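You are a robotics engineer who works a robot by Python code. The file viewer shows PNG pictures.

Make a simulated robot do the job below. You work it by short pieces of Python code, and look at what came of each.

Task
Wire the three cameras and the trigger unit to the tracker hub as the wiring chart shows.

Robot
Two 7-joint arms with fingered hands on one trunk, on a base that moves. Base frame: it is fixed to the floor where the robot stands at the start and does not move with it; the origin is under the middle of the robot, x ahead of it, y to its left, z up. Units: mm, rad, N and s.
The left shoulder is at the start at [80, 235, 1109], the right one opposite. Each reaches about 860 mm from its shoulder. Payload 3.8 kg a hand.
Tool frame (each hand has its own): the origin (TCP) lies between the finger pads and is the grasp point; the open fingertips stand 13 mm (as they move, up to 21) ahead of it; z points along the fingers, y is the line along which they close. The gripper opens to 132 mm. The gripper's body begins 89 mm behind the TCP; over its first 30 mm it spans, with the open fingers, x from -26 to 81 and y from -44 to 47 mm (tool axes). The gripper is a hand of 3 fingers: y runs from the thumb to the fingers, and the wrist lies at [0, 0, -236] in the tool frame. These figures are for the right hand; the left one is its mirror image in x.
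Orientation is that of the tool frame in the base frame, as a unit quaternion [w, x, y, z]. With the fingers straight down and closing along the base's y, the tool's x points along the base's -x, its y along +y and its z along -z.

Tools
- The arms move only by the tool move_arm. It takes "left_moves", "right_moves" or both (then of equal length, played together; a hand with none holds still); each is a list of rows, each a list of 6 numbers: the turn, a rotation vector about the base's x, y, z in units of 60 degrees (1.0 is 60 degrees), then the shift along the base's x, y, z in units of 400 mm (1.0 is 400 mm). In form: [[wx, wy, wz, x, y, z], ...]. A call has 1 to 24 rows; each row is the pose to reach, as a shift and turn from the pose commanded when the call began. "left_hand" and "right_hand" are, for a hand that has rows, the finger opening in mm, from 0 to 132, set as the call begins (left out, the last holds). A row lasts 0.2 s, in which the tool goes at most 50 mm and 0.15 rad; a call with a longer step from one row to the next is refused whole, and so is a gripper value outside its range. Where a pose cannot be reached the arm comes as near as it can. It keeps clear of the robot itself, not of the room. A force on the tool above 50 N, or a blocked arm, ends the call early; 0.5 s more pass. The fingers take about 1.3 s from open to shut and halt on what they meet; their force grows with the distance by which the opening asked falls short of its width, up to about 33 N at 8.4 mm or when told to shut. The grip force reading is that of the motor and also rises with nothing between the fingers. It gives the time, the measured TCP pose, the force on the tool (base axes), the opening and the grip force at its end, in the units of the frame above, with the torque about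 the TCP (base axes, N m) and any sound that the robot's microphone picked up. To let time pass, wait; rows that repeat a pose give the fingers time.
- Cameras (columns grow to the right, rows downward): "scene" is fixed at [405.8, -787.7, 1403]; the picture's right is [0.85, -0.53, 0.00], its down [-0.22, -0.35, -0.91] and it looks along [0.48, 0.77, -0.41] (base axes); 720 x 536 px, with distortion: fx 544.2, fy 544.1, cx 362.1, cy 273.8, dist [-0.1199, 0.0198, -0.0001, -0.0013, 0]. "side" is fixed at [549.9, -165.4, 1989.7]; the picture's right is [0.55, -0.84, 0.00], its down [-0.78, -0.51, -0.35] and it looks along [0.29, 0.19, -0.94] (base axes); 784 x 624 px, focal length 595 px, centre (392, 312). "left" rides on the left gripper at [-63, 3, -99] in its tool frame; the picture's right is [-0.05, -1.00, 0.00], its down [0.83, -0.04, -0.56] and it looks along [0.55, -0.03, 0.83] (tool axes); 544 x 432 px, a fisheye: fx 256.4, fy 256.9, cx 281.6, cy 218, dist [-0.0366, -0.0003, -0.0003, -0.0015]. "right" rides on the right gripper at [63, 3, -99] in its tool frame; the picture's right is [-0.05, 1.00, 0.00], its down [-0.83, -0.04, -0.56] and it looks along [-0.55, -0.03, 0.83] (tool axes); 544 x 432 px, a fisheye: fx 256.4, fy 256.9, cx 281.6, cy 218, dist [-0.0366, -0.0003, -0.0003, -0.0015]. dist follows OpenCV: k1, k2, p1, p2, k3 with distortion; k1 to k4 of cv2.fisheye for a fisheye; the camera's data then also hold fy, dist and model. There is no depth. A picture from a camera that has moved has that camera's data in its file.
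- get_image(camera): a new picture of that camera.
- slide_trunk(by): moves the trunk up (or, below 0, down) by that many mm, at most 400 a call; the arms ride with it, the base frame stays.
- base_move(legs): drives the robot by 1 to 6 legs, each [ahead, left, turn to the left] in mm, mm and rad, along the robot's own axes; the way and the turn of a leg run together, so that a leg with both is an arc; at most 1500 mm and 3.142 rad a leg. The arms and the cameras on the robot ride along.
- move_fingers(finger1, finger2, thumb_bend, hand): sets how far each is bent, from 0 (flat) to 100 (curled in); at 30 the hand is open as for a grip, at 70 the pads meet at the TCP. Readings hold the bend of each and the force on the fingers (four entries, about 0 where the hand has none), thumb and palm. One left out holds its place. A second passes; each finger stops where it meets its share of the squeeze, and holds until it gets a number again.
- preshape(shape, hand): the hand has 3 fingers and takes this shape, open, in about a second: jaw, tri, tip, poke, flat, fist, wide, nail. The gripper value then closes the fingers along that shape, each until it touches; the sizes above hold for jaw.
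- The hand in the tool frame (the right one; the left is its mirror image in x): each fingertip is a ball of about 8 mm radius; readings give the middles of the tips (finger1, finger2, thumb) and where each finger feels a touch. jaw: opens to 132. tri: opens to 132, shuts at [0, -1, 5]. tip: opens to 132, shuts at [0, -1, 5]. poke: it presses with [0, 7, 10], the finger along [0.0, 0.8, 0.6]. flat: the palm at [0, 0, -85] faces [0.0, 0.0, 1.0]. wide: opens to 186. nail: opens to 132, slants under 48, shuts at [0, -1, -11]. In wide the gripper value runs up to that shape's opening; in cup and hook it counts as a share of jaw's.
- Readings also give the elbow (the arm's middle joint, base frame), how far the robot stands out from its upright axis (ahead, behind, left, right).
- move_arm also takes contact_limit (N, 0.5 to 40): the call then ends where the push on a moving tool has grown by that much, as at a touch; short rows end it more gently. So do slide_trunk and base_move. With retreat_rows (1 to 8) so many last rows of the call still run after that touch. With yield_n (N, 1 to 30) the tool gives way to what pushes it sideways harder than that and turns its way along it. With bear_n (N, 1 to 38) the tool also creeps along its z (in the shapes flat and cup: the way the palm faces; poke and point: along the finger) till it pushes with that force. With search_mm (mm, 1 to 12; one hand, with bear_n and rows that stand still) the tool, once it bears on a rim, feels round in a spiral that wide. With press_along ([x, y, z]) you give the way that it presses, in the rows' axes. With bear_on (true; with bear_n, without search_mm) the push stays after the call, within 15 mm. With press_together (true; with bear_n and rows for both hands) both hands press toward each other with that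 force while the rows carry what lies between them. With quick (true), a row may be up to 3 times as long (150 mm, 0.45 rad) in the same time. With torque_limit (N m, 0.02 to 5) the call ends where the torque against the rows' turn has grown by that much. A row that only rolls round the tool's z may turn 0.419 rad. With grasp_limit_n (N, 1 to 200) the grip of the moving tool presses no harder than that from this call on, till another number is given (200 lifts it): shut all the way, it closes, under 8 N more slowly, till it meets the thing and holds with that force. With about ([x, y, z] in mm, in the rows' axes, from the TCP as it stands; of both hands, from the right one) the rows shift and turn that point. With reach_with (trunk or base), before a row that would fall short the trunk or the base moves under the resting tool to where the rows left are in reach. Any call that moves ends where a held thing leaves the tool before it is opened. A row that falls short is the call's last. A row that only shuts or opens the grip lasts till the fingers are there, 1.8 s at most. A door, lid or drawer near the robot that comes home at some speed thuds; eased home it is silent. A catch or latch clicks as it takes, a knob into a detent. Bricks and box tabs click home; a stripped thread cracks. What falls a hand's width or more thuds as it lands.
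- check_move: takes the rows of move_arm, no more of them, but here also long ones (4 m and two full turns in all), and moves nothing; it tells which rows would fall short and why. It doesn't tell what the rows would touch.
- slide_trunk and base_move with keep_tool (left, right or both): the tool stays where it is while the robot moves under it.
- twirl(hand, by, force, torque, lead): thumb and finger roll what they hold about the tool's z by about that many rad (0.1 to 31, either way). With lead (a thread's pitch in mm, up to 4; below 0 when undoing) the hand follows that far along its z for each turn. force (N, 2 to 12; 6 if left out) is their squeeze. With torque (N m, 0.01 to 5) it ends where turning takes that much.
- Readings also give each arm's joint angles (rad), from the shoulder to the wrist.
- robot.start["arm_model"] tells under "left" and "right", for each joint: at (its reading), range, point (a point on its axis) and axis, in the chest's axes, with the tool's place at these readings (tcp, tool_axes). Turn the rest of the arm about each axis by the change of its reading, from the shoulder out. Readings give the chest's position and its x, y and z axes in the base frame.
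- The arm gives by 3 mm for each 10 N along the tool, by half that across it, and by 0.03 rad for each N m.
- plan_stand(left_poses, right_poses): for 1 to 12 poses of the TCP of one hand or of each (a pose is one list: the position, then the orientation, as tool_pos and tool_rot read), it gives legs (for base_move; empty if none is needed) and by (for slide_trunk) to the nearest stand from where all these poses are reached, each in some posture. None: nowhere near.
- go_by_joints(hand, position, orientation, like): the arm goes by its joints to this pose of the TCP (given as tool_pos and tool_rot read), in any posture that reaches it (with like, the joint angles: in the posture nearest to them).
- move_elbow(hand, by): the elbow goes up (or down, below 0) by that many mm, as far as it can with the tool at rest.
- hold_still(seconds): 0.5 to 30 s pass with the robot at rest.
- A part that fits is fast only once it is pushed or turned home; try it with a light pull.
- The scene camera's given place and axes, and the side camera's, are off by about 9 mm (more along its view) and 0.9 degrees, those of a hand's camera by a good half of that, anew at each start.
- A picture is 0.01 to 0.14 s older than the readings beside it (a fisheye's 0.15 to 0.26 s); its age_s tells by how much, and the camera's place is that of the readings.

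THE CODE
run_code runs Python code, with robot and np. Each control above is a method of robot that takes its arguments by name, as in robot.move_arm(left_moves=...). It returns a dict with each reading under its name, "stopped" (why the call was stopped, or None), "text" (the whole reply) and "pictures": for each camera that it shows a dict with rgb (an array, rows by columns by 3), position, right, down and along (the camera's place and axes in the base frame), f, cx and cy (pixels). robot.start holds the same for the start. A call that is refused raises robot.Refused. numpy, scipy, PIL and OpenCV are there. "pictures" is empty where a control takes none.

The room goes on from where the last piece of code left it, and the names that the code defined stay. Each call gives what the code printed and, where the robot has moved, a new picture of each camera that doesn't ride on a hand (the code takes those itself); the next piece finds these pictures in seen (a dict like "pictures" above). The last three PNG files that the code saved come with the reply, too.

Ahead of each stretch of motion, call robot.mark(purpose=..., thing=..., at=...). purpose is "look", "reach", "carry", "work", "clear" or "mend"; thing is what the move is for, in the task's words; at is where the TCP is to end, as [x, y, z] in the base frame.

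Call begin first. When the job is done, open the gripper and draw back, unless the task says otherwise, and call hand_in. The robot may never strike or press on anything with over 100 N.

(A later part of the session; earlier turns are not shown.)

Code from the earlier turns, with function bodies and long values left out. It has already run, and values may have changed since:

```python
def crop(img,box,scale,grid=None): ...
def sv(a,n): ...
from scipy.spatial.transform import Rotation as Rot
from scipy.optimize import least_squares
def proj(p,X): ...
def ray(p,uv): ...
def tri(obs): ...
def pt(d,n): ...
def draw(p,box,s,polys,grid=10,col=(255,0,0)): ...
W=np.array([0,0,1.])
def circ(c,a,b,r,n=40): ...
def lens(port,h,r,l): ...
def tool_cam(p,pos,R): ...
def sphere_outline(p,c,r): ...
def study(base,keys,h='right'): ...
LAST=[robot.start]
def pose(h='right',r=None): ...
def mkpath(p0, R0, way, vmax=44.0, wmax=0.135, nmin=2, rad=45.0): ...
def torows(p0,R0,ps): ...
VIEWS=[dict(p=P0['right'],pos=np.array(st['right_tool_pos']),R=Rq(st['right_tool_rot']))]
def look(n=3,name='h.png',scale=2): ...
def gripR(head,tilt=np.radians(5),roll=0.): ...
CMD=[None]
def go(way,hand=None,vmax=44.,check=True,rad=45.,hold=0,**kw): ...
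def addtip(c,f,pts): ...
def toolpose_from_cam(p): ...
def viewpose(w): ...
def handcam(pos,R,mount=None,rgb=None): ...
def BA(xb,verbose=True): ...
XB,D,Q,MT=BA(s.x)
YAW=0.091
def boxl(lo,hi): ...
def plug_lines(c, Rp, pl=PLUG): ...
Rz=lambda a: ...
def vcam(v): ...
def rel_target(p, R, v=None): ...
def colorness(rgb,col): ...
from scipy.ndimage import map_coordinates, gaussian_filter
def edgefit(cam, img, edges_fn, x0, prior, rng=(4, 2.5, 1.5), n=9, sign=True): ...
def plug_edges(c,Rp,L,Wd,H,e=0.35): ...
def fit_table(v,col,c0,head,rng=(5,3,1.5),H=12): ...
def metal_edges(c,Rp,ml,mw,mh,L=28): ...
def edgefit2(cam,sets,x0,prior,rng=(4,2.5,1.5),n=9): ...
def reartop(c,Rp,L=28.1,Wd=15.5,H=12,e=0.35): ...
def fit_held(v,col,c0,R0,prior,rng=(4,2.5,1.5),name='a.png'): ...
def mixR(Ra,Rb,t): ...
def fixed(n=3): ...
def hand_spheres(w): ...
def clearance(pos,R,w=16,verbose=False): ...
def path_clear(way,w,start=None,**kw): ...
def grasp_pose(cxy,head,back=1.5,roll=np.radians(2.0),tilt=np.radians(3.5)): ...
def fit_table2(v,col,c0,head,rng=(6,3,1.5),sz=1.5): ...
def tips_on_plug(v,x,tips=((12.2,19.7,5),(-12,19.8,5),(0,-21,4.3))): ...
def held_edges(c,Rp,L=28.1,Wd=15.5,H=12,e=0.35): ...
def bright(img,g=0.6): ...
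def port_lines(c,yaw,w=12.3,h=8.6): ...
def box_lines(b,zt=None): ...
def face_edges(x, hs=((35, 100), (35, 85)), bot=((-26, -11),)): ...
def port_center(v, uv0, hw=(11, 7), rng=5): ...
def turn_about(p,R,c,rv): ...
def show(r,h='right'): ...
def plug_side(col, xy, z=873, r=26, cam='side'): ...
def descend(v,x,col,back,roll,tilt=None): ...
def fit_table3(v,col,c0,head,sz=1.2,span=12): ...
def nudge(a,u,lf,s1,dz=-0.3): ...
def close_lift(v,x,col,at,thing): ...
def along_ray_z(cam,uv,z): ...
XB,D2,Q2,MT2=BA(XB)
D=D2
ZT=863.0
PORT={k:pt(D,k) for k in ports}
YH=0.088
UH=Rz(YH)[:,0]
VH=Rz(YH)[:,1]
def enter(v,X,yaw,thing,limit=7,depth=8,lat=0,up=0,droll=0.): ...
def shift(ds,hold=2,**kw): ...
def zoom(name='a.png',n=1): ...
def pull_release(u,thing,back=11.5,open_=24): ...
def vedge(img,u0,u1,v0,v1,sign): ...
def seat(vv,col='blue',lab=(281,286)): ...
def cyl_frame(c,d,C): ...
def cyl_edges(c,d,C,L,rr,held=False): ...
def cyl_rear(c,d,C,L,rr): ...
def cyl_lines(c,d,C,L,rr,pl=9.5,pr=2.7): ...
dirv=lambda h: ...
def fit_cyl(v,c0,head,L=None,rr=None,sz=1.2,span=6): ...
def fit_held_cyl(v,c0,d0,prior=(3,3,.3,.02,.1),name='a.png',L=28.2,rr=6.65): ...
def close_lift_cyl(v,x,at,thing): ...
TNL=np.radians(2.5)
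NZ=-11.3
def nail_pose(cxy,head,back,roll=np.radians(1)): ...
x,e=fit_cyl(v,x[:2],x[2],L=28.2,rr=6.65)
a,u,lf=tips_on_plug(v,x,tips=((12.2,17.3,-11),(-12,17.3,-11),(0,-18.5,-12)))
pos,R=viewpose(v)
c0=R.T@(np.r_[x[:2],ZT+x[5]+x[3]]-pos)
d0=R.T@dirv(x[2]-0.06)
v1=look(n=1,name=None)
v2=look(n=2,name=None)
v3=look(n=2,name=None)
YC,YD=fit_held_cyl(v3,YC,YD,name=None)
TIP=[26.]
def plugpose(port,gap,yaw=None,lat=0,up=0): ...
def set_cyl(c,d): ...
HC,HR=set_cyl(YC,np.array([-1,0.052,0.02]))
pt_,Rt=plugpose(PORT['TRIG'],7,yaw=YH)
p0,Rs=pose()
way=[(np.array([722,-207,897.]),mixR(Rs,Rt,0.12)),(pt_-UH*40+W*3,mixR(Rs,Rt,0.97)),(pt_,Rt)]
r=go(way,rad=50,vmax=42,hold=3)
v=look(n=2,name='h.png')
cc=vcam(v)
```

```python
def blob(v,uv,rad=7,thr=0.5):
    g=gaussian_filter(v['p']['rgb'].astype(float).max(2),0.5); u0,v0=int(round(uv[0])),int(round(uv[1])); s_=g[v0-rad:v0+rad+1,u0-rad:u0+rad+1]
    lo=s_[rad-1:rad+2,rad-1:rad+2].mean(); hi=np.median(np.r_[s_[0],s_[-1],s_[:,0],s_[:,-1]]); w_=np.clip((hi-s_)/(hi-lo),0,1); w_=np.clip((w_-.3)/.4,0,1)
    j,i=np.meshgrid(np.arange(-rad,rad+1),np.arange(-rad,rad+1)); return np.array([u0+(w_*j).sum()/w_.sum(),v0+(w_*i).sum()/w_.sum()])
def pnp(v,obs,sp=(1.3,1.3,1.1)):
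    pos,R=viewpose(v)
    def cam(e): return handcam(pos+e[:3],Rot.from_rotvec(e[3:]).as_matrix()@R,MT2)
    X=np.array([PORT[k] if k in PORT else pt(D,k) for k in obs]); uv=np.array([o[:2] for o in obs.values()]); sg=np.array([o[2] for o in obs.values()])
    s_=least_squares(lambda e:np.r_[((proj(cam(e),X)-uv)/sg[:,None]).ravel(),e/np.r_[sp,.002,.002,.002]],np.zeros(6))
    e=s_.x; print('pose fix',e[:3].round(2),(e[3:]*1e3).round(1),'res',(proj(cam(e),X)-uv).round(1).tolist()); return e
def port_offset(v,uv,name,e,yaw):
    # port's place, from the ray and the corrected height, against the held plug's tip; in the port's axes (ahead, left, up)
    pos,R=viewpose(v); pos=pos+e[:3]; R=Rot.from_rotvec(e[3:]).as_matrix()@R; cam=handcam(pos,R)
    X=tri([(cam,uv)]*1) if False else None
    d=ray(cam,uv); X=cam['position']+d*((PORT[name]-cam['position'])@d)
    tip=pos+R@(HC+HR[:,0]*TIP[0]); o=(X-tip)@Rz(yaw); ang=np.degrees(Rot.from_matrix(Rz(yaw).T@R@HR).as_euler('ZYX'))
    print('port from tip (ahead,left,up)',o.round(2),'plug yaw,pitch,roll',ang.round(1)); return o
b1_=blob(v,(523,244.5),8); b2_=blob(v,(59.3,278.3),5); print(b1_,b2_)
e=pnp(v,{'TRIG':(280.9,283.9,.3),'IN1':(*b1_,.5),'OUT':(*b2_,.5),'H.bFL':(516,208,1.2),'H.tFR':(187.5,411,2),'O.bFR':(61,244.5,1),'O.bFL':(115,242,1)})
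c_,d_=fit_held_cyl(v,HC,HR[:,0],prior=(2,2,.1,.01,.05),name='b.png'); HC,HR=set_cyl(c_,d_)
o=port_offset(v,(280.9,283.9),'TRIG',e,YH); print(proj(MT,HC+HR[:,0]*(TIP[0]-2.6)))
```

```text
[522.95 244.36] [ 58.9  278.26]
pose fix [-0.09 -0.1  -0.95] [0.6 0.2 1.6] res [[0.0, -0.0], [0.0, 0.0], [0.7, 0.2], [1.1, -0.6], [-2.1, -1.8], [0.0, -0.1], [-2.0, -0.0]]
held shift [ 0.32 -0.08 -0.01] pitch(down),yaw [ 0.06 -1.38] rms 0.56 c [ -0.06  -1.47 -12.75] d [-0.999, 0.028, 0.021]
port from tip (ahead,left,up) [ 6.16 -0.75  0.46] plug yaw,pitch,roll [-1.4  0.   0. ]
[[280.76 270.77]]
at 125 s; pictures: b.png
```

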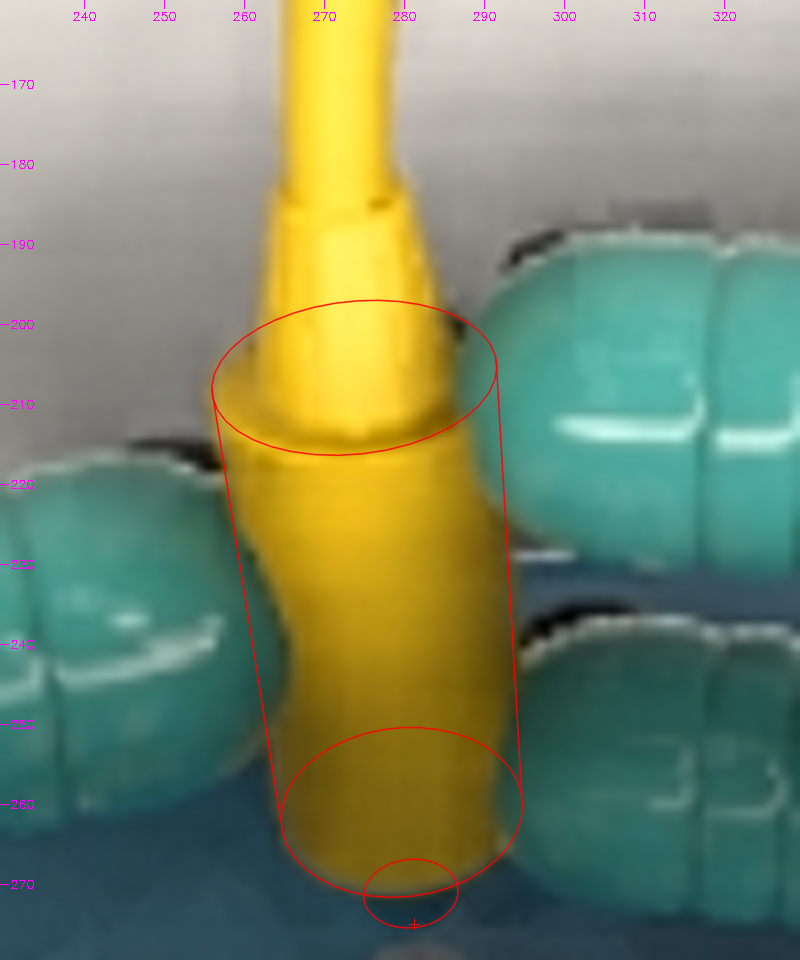

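```python
def ease(o,yaw,thing,depth=6,limit=5,dyaw=0.,dpitch=0.,droll=0.):
    Rb=Rz(yaw); p0,R0=pose(); tip=p0+R0@(HC+HR[:,0]*TIP[0]); p1,R1=turn_about(p0,R0,tip,Rb@np.radians([droll,dpitch,dyaw]))
    side=Rb[:,1]*o[1]+W*o[2]; u=Rb[:,0]
    robot.mark(purpose='work',thing=thing,at=list(map(float,p1+side+u*(o[0]+TIP[0]-14))))
    ds=np.r_[np.linspace(0,max(o[0]-2.5,1),3)[1:],np.arange(o[0]-1,o[0]+depth+.01,1.75)]
    ps=[(p1+side+u*d,R1) for d in ds]; ps+=[ps[-1]]
    r=robot.move_arm(right_moves=torows(p0,R0,ps),contact_limit=limit); show(r); CMD[0]=None
    w=look(n=1,name=None); print('advanced (readings)',((pose()[0]-p0)@Rb).round(1))
    sv(crop(bright(w['p']['rgb']),(240,190,325,310),8,10),'a.png'); return r,w
r,w=ease(o*[1,.7,1],YH,'yellow lead into TRIG',dyaw=1.0)
```

```text
t 126.7 stopped stopped in row 7 (right hand): the force on the tool changed by as much as was asked; the commanded pose now lies on the row's line, as far along as the tool got
   tool_pos [893.6, -215.3, 895.4] | tool_rot [0.01, -0.026, 1.0, -0.001] | ft_force [-3.2, 1.6, 0.2] | moment [-0.02, -0.05, 0.06] | grip_width 7.6 | finger_force 17.4 | finger forces [6.9, 8.8, 0.1, 0.0, 13.3, 0.0] | fingertips [[12.4, 11.2, -11.3], [-11.9, 12.2, -11.9], [-0.2, -12.5, -12.4]] | touch [[11.2, 5.4, -9.7], [-12.4, 7.2, -9.5], [0.2, -6.7, -11.0]]
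   stopped in row 7 (right hand): the force on the tool changed by as much as was asked; the commanded pose now lies on the row's line, as far along as the tool got
view 50 [ 893.6 -215.3  895.4] last readings
advanced (readings) [ 8.5 -2.4  2.3]
at 127 s; pictures: scene, side, a.png
```

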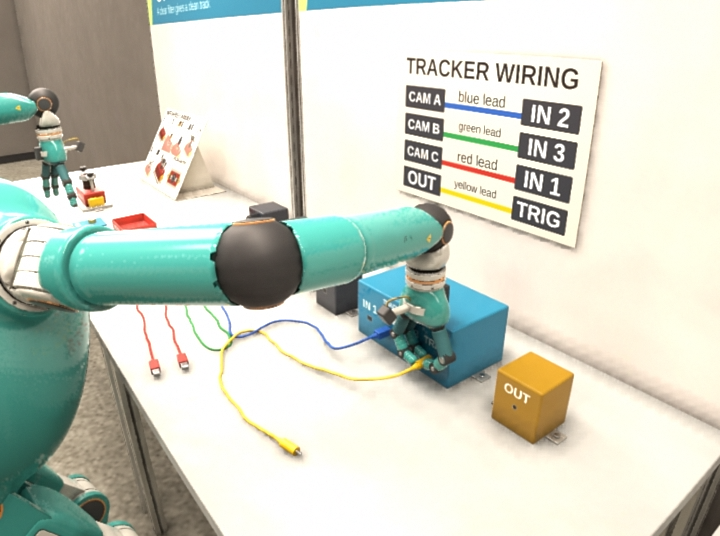

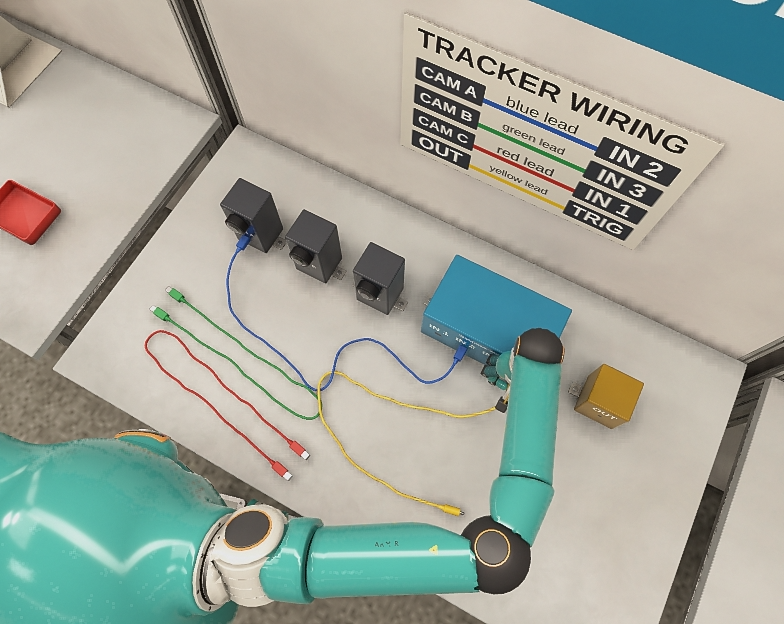

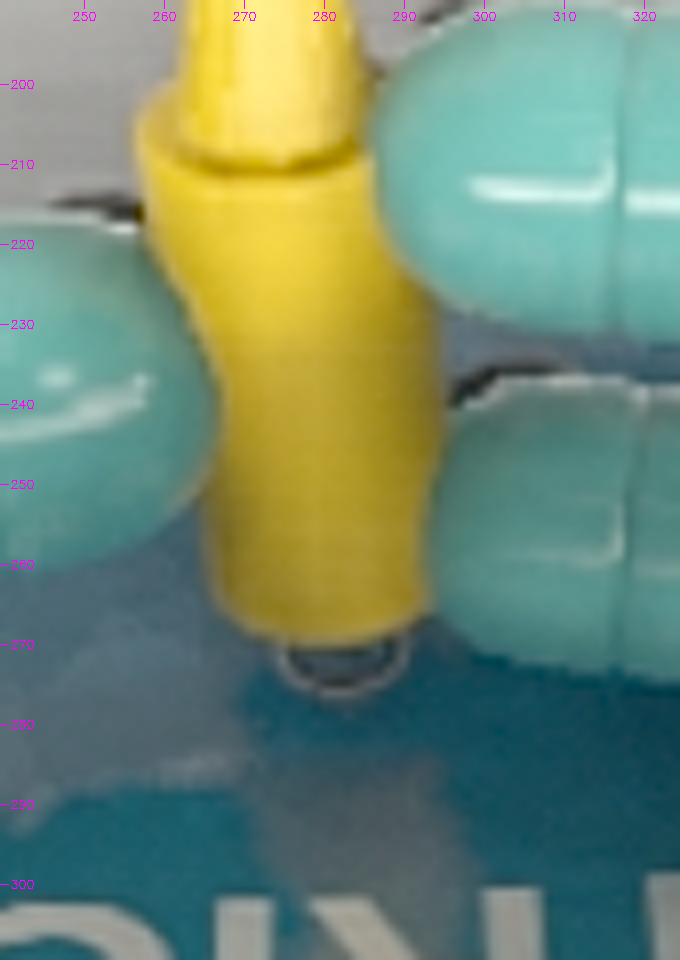

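```python
w=look(n=3,name=None)
sv(np.hstack([crop(bright(vv['p']['rgb'],.9),(240,150,325,300),7,10) for vv in(VIEWS[49],w)]),'a.png')
c_,d_=fit_held_cyl(w,HC,HR[:,0],prior=(1,2,1,.1,.05),name='b.png')
sv(crop(bright(w['p']['rgb']),(0,0,544,432),2,40),'h.png')
```

```text
view 51 [ 893.6 -215.3  895.4] last readings
held shift [0.27 0.41 0.67] pitch(down),yaw [-3.7   1.42] rms 0.54 c [  0.2   -1.06 -12.08] d [-0.998, 0.052, -0.043]
at 127 s; pictures: a.png, b.png, h.png
```

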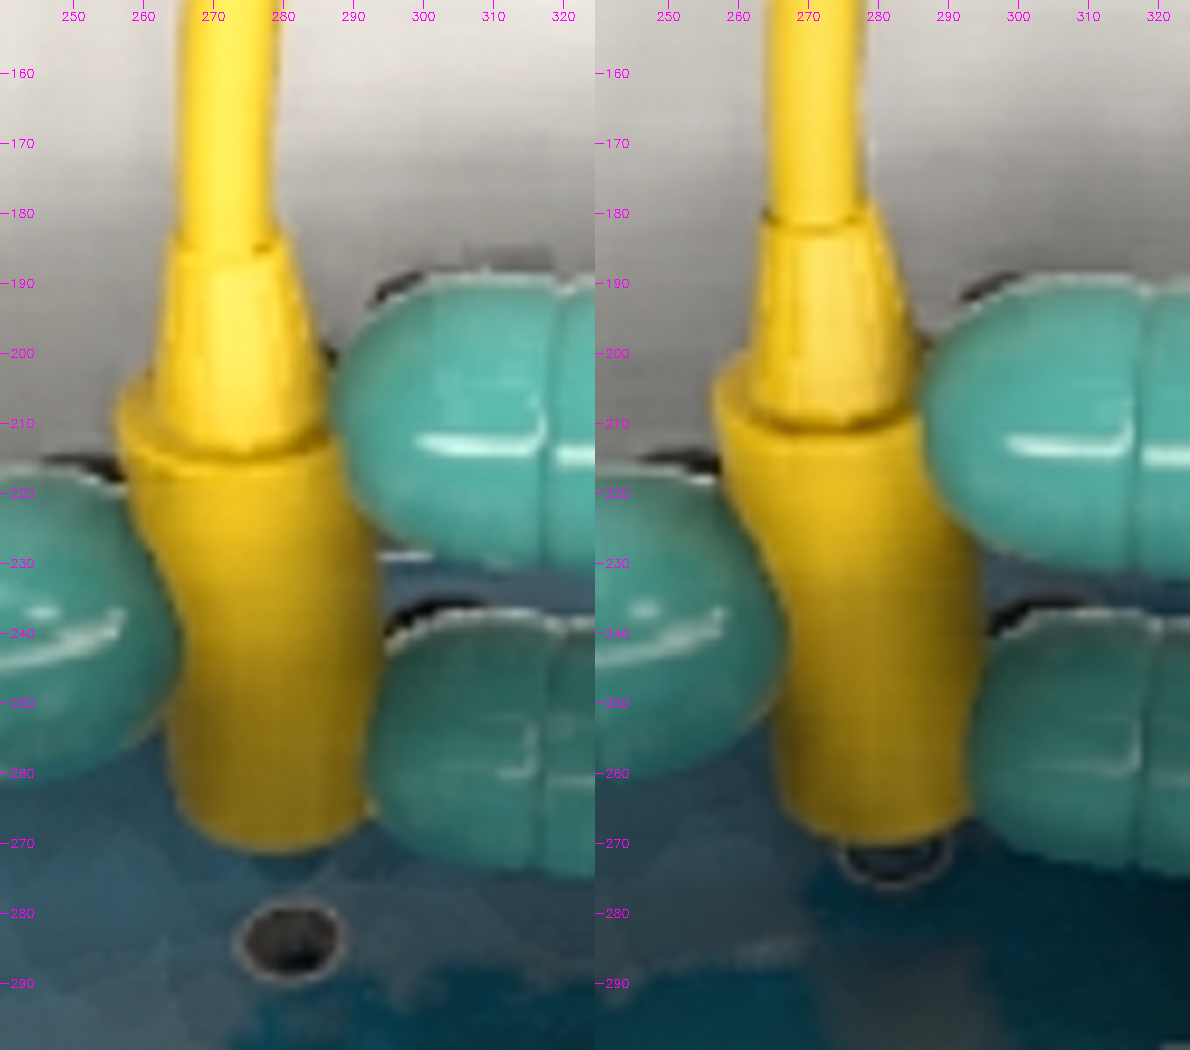

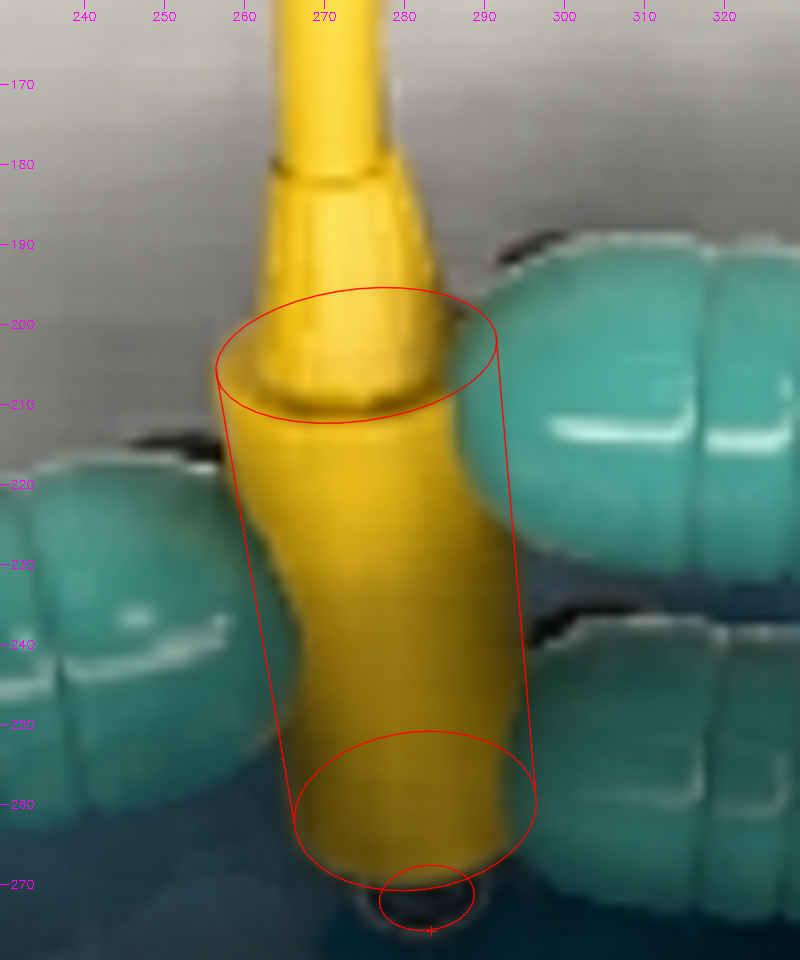

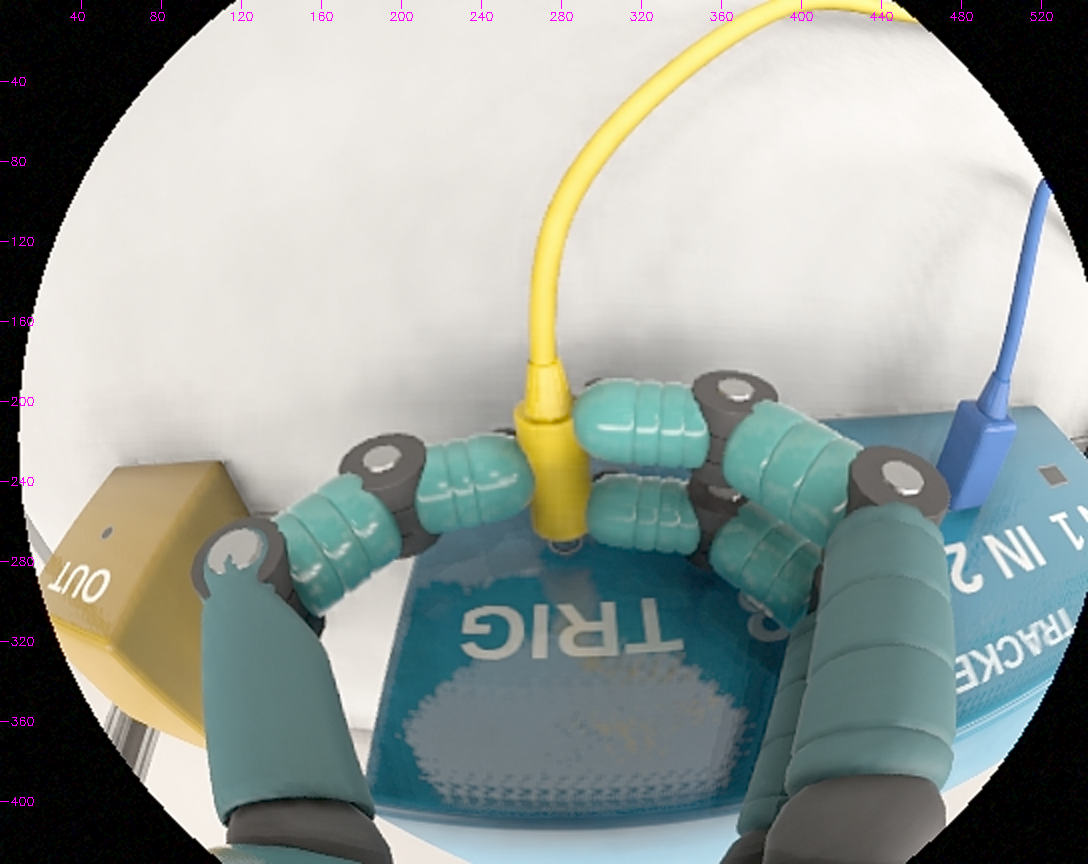

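```python
r=robot.move_arm(right_moves=[[0]*6]*3,right_hand=0,grasp_limit_n=28); show(r)
side=VH*0.7+W*0.4
r=shift([side*.6,side+UH*1,side+UH*2.2,side+UH*3.4,side+UH*4.6,side+UH*5.8],hold=1,contact_limit=7)
w2=look(n=2,name=None)
sv(np.hstack([crop(bright(vv['p']['rgb'],.7),(240,170,325,310),7,10) for vv in(w,w2)]),'a.png')
```

```text
t 127.3 stopped None
   tool_pos [893.6, -215.4, 895.3] | tool_rot [0.01, -0.026, 1.0, -0.001] | ft_force [-3.3, 0.8, 0.5] | moment [-0.01, -0.05, 0.01] | grip_width 7.4 | finger_force 28.0 | finger forces [12.0, 13.3, 0.1, 0.1, 23.1, 0.0] | fingertips [[12.1, 10.5, -12.1], [-11.9, 12.2, -11.9], [-0.2, -12.5, -12.4]] | touch [[11.2, 5.4, -9.5], [-11.9, 7.2, -10.5], [0.1, -7.2, -11.0]]
t 129.2 stopped stopped in row 7 (right hand): the force on the tool changed by as much as was asked; the commanded pose now lies on the row's line, as far along as the tool got
   tool_pos [893.7, -214.7, 893.6] | tool_rot [0.011, -0.03, 1.0, -0.001] | ft_force [-4.7, 1.4, 0.9] | moment [0.0, -0.11, 0.1] | grip_width 7.1 | finger_force 28.6 | finger forces [12.4, 14.8, 0.1, 0.1, 23.9, 0.0] | fingertips [[12.0, 10.8, -10.7], [-11.9, 12.2, -11.9], [-0.2, -12.5, -12.4]] | touch [[11.7, 4.9, -10.6], [-12.5, 7.1, -9.0], [0.2, -6.7, -11.4]]
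   stopped in row 7 (right hand): the force on the tool changed by as much as was asked; the commanded pose now lies on the row's line, as far along as the tool got
view 52 [ 893.7 -214.7  893.6] last readings
at 129 s; pictures: scene, side, a.png
```

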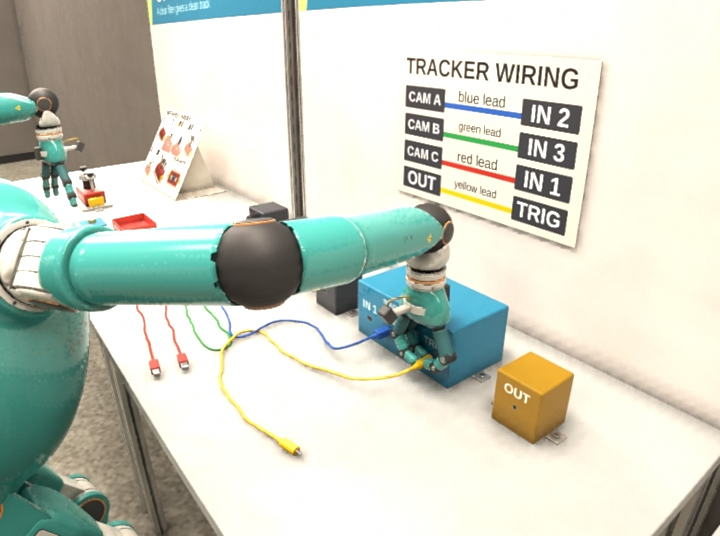

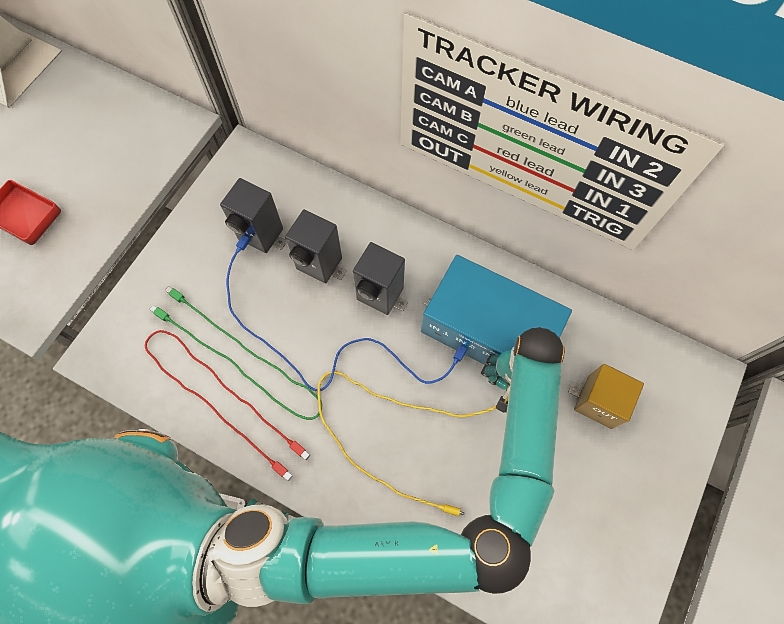

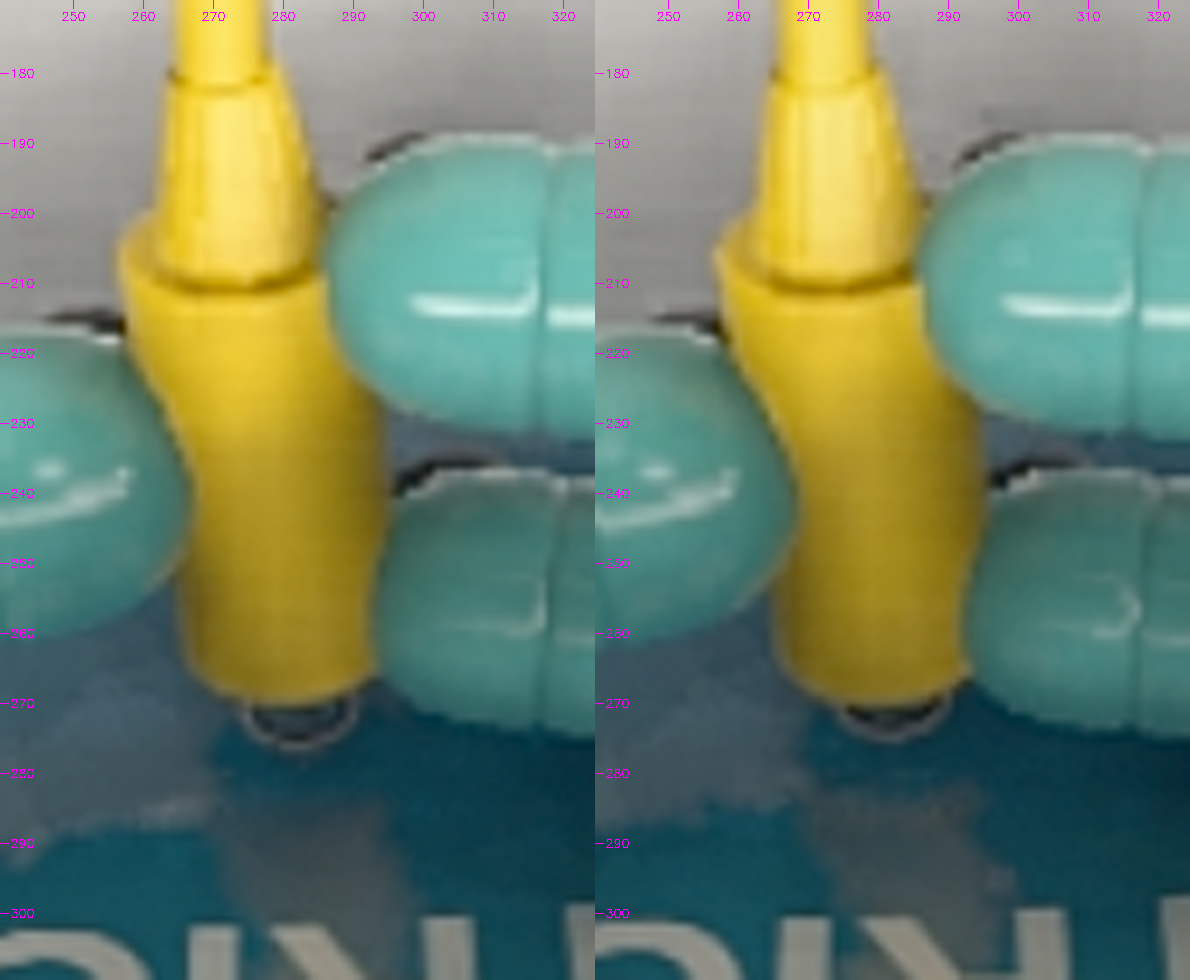

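```python
import inspect
print(HC, HR, TIP)
im=robot.get_image(camera='right')
print(im.keys())
```

```text
[ -0.06  -1.47 -12.75] [[-1.    0.03 -0.02]
 [ 0.03  1.    0.  ]
 [ 0.02  0.   -1.  ]] [23.3]
dict_keys(['stopped', 'text', 'taken', 'pictures'])
at 129 s; pictures: none, as the robot has not moved
```

```python
v=look(3,'h.png')
sv(crop(bright(v['p']['rgb']),(215,170,350,300),8,10),'a.png')
fixed(3)
sv(crop(Q['scene']['rgb'],(0,0,720,536),1.5,50),'b.png')
print(LAST[0]['text'])
```

```text
view 53 [ 893.7 -214.7  893.6] last readings
time: 129.2
left_tool_pos: [473.3, 731.8, 1019.6]
left_tool_rot: [0.0, -0.141, 0.99, 0.0]
left_ft_force: [0.8, -0.6, 0.4]
left_moment: [-0.02, 0.0, -0.02]
left_grip_width: 131.9
left_finger_force: 0.0
left_shape: jaw
left_bend: [30.0, 30.0, 30.0]
left_finger forces: [0.1, 0.0, 0.1, 0.1, 0.0, 0.1]
left_fingertips: [[-12.0, 73.9, 4.3], [12.2, 74.5, 5.2], [0.2, -74.9, 4.1]]
left_joint angles: [1.682, 2.208, -1.154, 2.03, -1.15, 1.604, -1.29]
left_elbow: [177.1, 706.7, 1235.6]
right_tool_pos: [893.7, -214.7, 893.6]
right_tool_rot: [0.011, -0.03, 1.0, -0.001]
right_ft_force: [-4.7, 1.4, 0.9]
right_moment: [0.0, -0.11, 0.1]
right_grip_width: 7.1
right_finger_force: 28.6
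right_shape: nail
right_bend: [74.0, 73.0, 89.0]
right_finger forces: [12.4, 14.8, 0.1, 0.1, 23.9, 0.0]
right_fingertips: [[12.0, 10.8, -10.7], [-11.9, 12.2, -11.9], [-0.2, -12.5, -12.4]]
right_touch: [[11.7, 4.9, -10.6], [-12.5, 7.1, -9.0], [0.2, -6.7, -11.4]]
right_joint angles: [1.337, 1.754, -1.082, 1.471, 1.787, -1.398, -1.267]
right_elbow: [599.5, -291.8, 1171.8]
right joints allow a turn about the tool's z of: [4.189, -1.745]
trunk travel left (down, up): [-409.0, 73.0]
robot x, y, heading: [290.7, 179.9, 0.278]
stands out: [505.0, 280.0, 607.0, 618.0]
chest position: [318.5, 190.0, 1110.0]
chest axes: [[0.887, 0.2568, -0.3837], [-0.2781, 0.9605, -0.0001], [0.3685, 0.1069, 0.9235]]
stopped in row 7 (right hand): the force on the tool changed by as much as was asked; the commanded pose now lies on the row's line, as far along as the tool got
at 129 s; pictures: h.png, a.png, b.png
```

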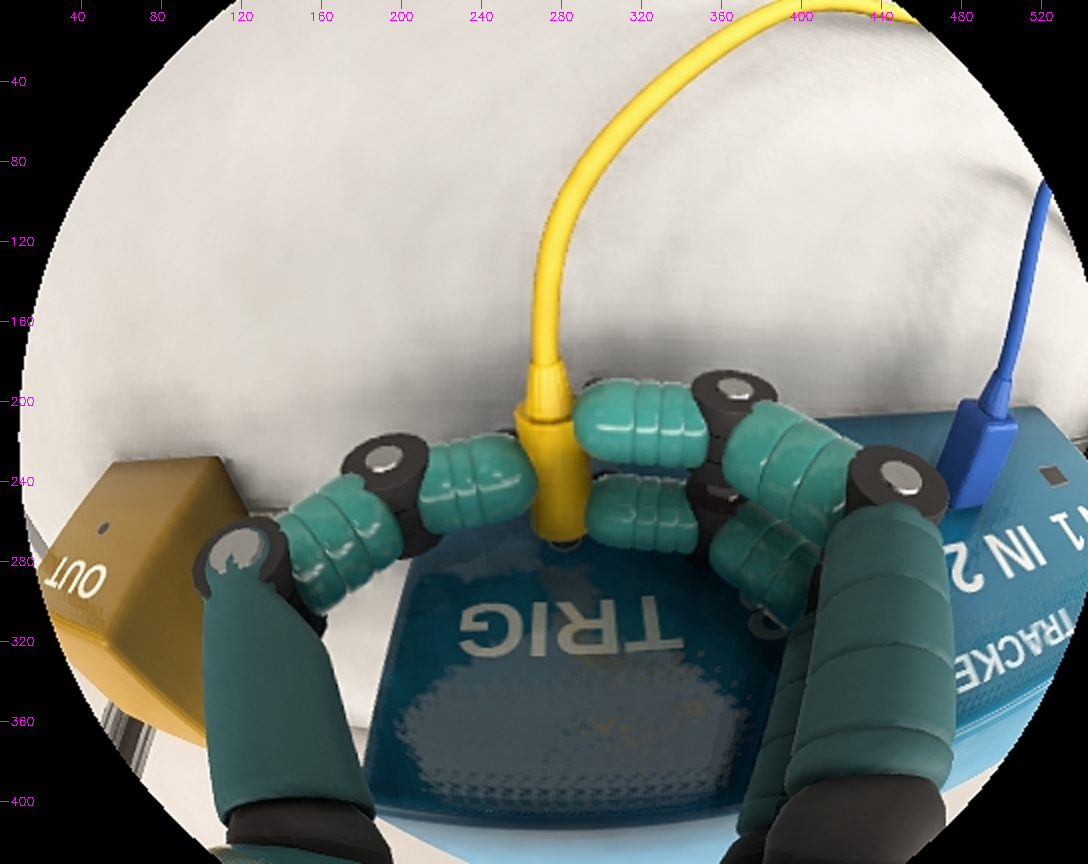

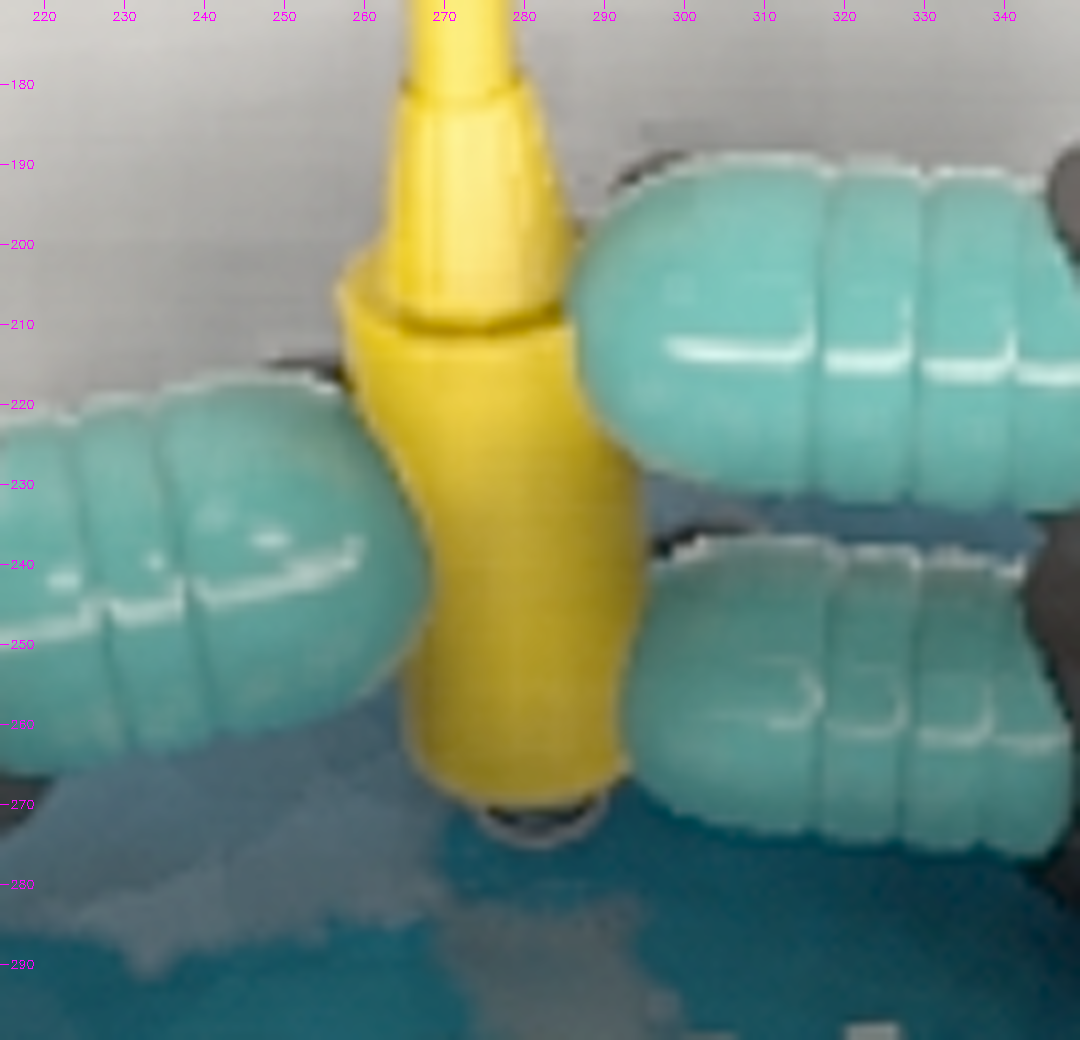

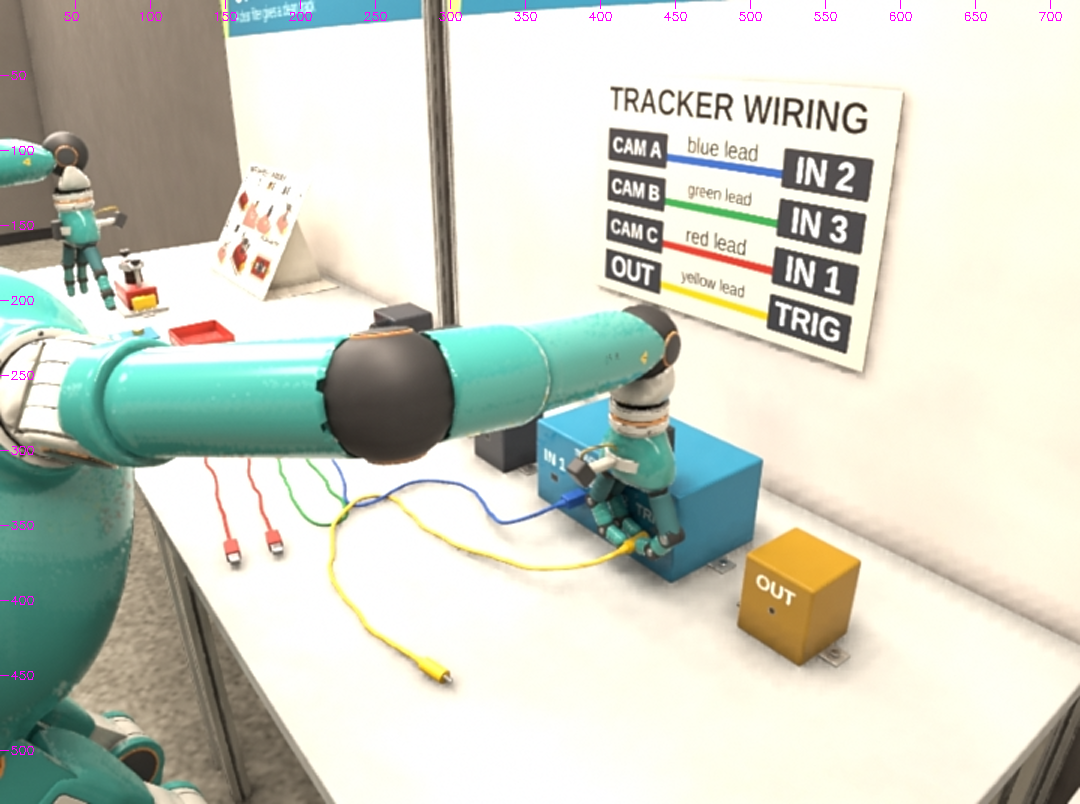

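```python
print(np.degrees(TNL),NZ)
p0,R0=pose(); CMD[0]=None
Rg=gripR(0.075,tilt=np.radians(2.2),roll=np.radians(0.5))
pt=p0-UH*24; pt[2]=861.5
robot.mark(purpose='mend',thing='yellow lead plug for TRIG',at=[float(pt[0]),float(pt[1]),857.5])
r=go([(p0-UH*14,R0),(pt+W*8,Rg),(pt,Rg)],vmax=16,rad=10)
r=go([(pt-W*7,Rg)],vmax=3,contact_limit=2.5,hold=1)
v=look(3,'h.png')
```

```text
2.5 -11.3
t 130.5 stopped None
   tool_pos [869.7, -216.8, 861.7] | tool_rot [0.015, -0.035, 0.999, 0.006] | ft_force [0.2, 1.2, 1.0] | moment [0.02, 0.04, -0.03] | grip_width 6.9 | finger_force 28.0 | finger forces [12.3, 12.6, 0.0, 0.0, 24.1, 0.1] | fingertips [[12.0, 10.8, -10.7], [-11.9, 10.9, -10.2], [-0.2, -12.5, -12.4]] | touch [[11.5, 6.0, -8.4], [-12.0, 5.7, -10.4], [0.4, -6.9, -10.7]]
t 131.9 stopped stopped in row 4 (right hand): the force on the tool changed by as much as was asked; the commanded pose now lies on the row's line, as far along as the tool got
   tool_pos [870.3, -217.1, 859.9] | tool_rot [0.015, -0.035, 0.999, 0.006] | ft_force [1.0, 0.2, 0.6] | moment [0.01, -0.02, -0.01] | grip_width 7.0 | finger_force 28.4 | finger forces [13.6, 12.3, 0.0, 0.1, 24.8, 0.0] | fingertips [[12.0, 10.8, -10.7], [-11.9, 10.9, -10.2], [-0.2, -12.5, -12.4]] | touch [[11.2, 5.4, -9.9], [-11.6, 6.0, -10.5], [-0.6, -7.2, -10.5]]
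   stopped in row 4 (right hand): the force on the tool changed by as much as was asked; the commanded pose now lies on the row's line, as far along as the tool got
view 54 [ 870.3 -217.1  859.9] last readings
at 132 s; pictures: scene, side, h.png
```

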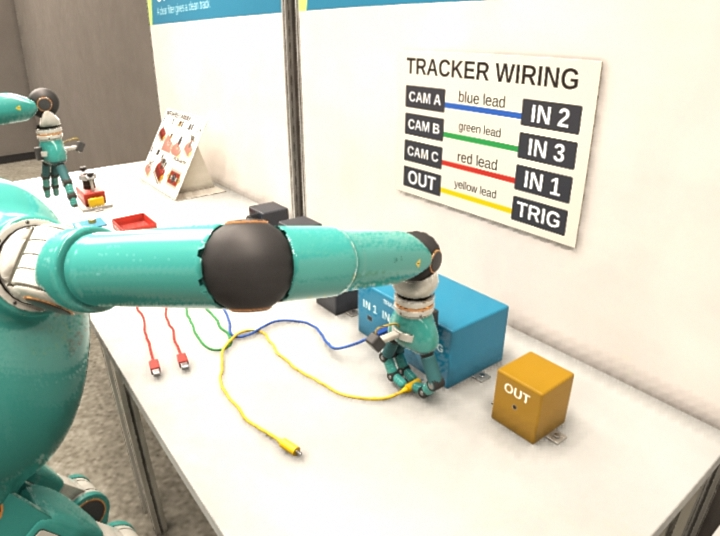

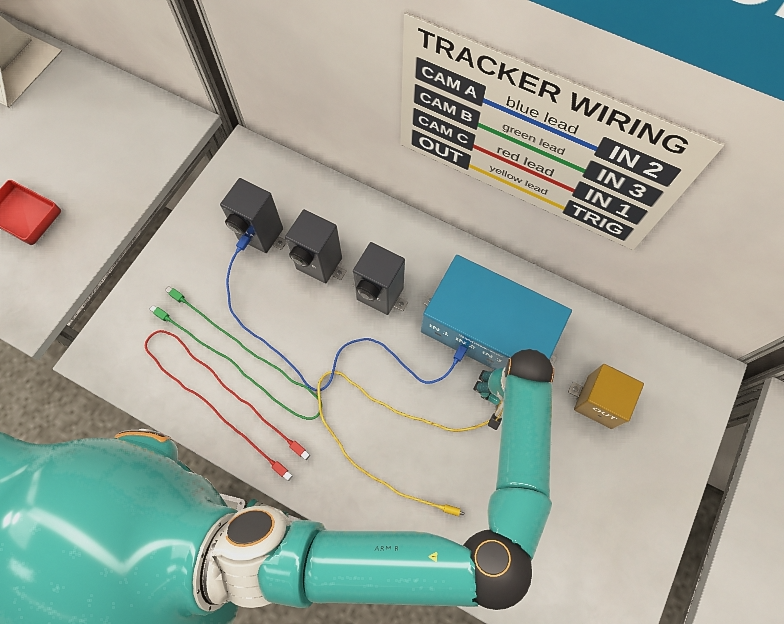

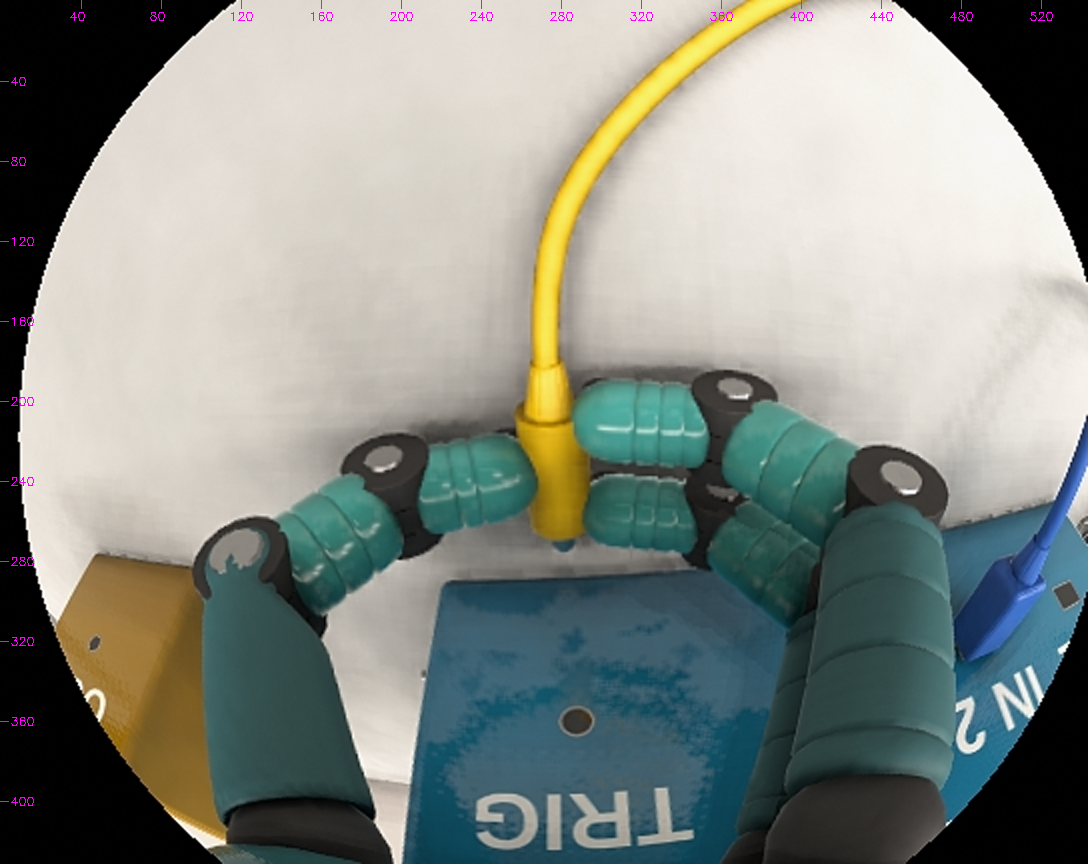

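```python
c_,d_=fit_held_cyl(v,HC,HR[:,0],name=None)
p0,R0=pose(); u=dirv(0.085)
ps=[(p0,R0),(p0,R0),(p0-u*2-W*0.5,R0),(p0-u*4.3-W*1.0,R0),(p0-u*4.3-W*1.0,R0),(p0-u*4.3-W*1.0,R0)]
r=robot.move_arm(right_moves=torows(p0,R0,ps),right_hand=18); show(r); CMD[0]=None
v=look(3,'h.png')
pc=p0+R0@c_
x,e=fit_cyl(v,pc[:2],0.085,L=28.2,rr=6.65); print(x,e)
a,u_,lf_=tips_on_plug(v,x,tips=r['right_fingertips'])
```

```text
held shift [1.09 0.41 0.06] pitch(down),yaw [-0.39  0.68] rms 0.63 c [  1.02  -1.06 -12.7 ] d [-0.999, 0.04, 0.014]
t 134.1 stopped None
   tool_pos [867.0, -218.5, 858.5] | tool_rot [0.015, -0.035, 0.999, 0.006] | ft_force [1.2, 0.0, 0.1] | moment [-0.02, 0.05, 0.0] | grip_width 18.0 | finger_force 0.1 | finger forces [0.1, 0.0, 0.0, 0.1, 0.2, 0.1] | fingertips [[12.2, 15.9, -10.8], [-11.5, 17.2, -10.6], [0.2, -18.4, -13.4]] | touch None
view 55 [ 867.  -218.5  858.5] last readings
[ 870.61 -218.3    -0.08    3.21   28.2     6.65] 1.0981835629719106
rear,front,thumb: from front / side / height [[31.7, 13.9, 3.7], [8.5, 18.7, 4.3], [14.8, -18.3, 6.3]]
at 134 s; pictures: scene, side, h.png, a.png
```

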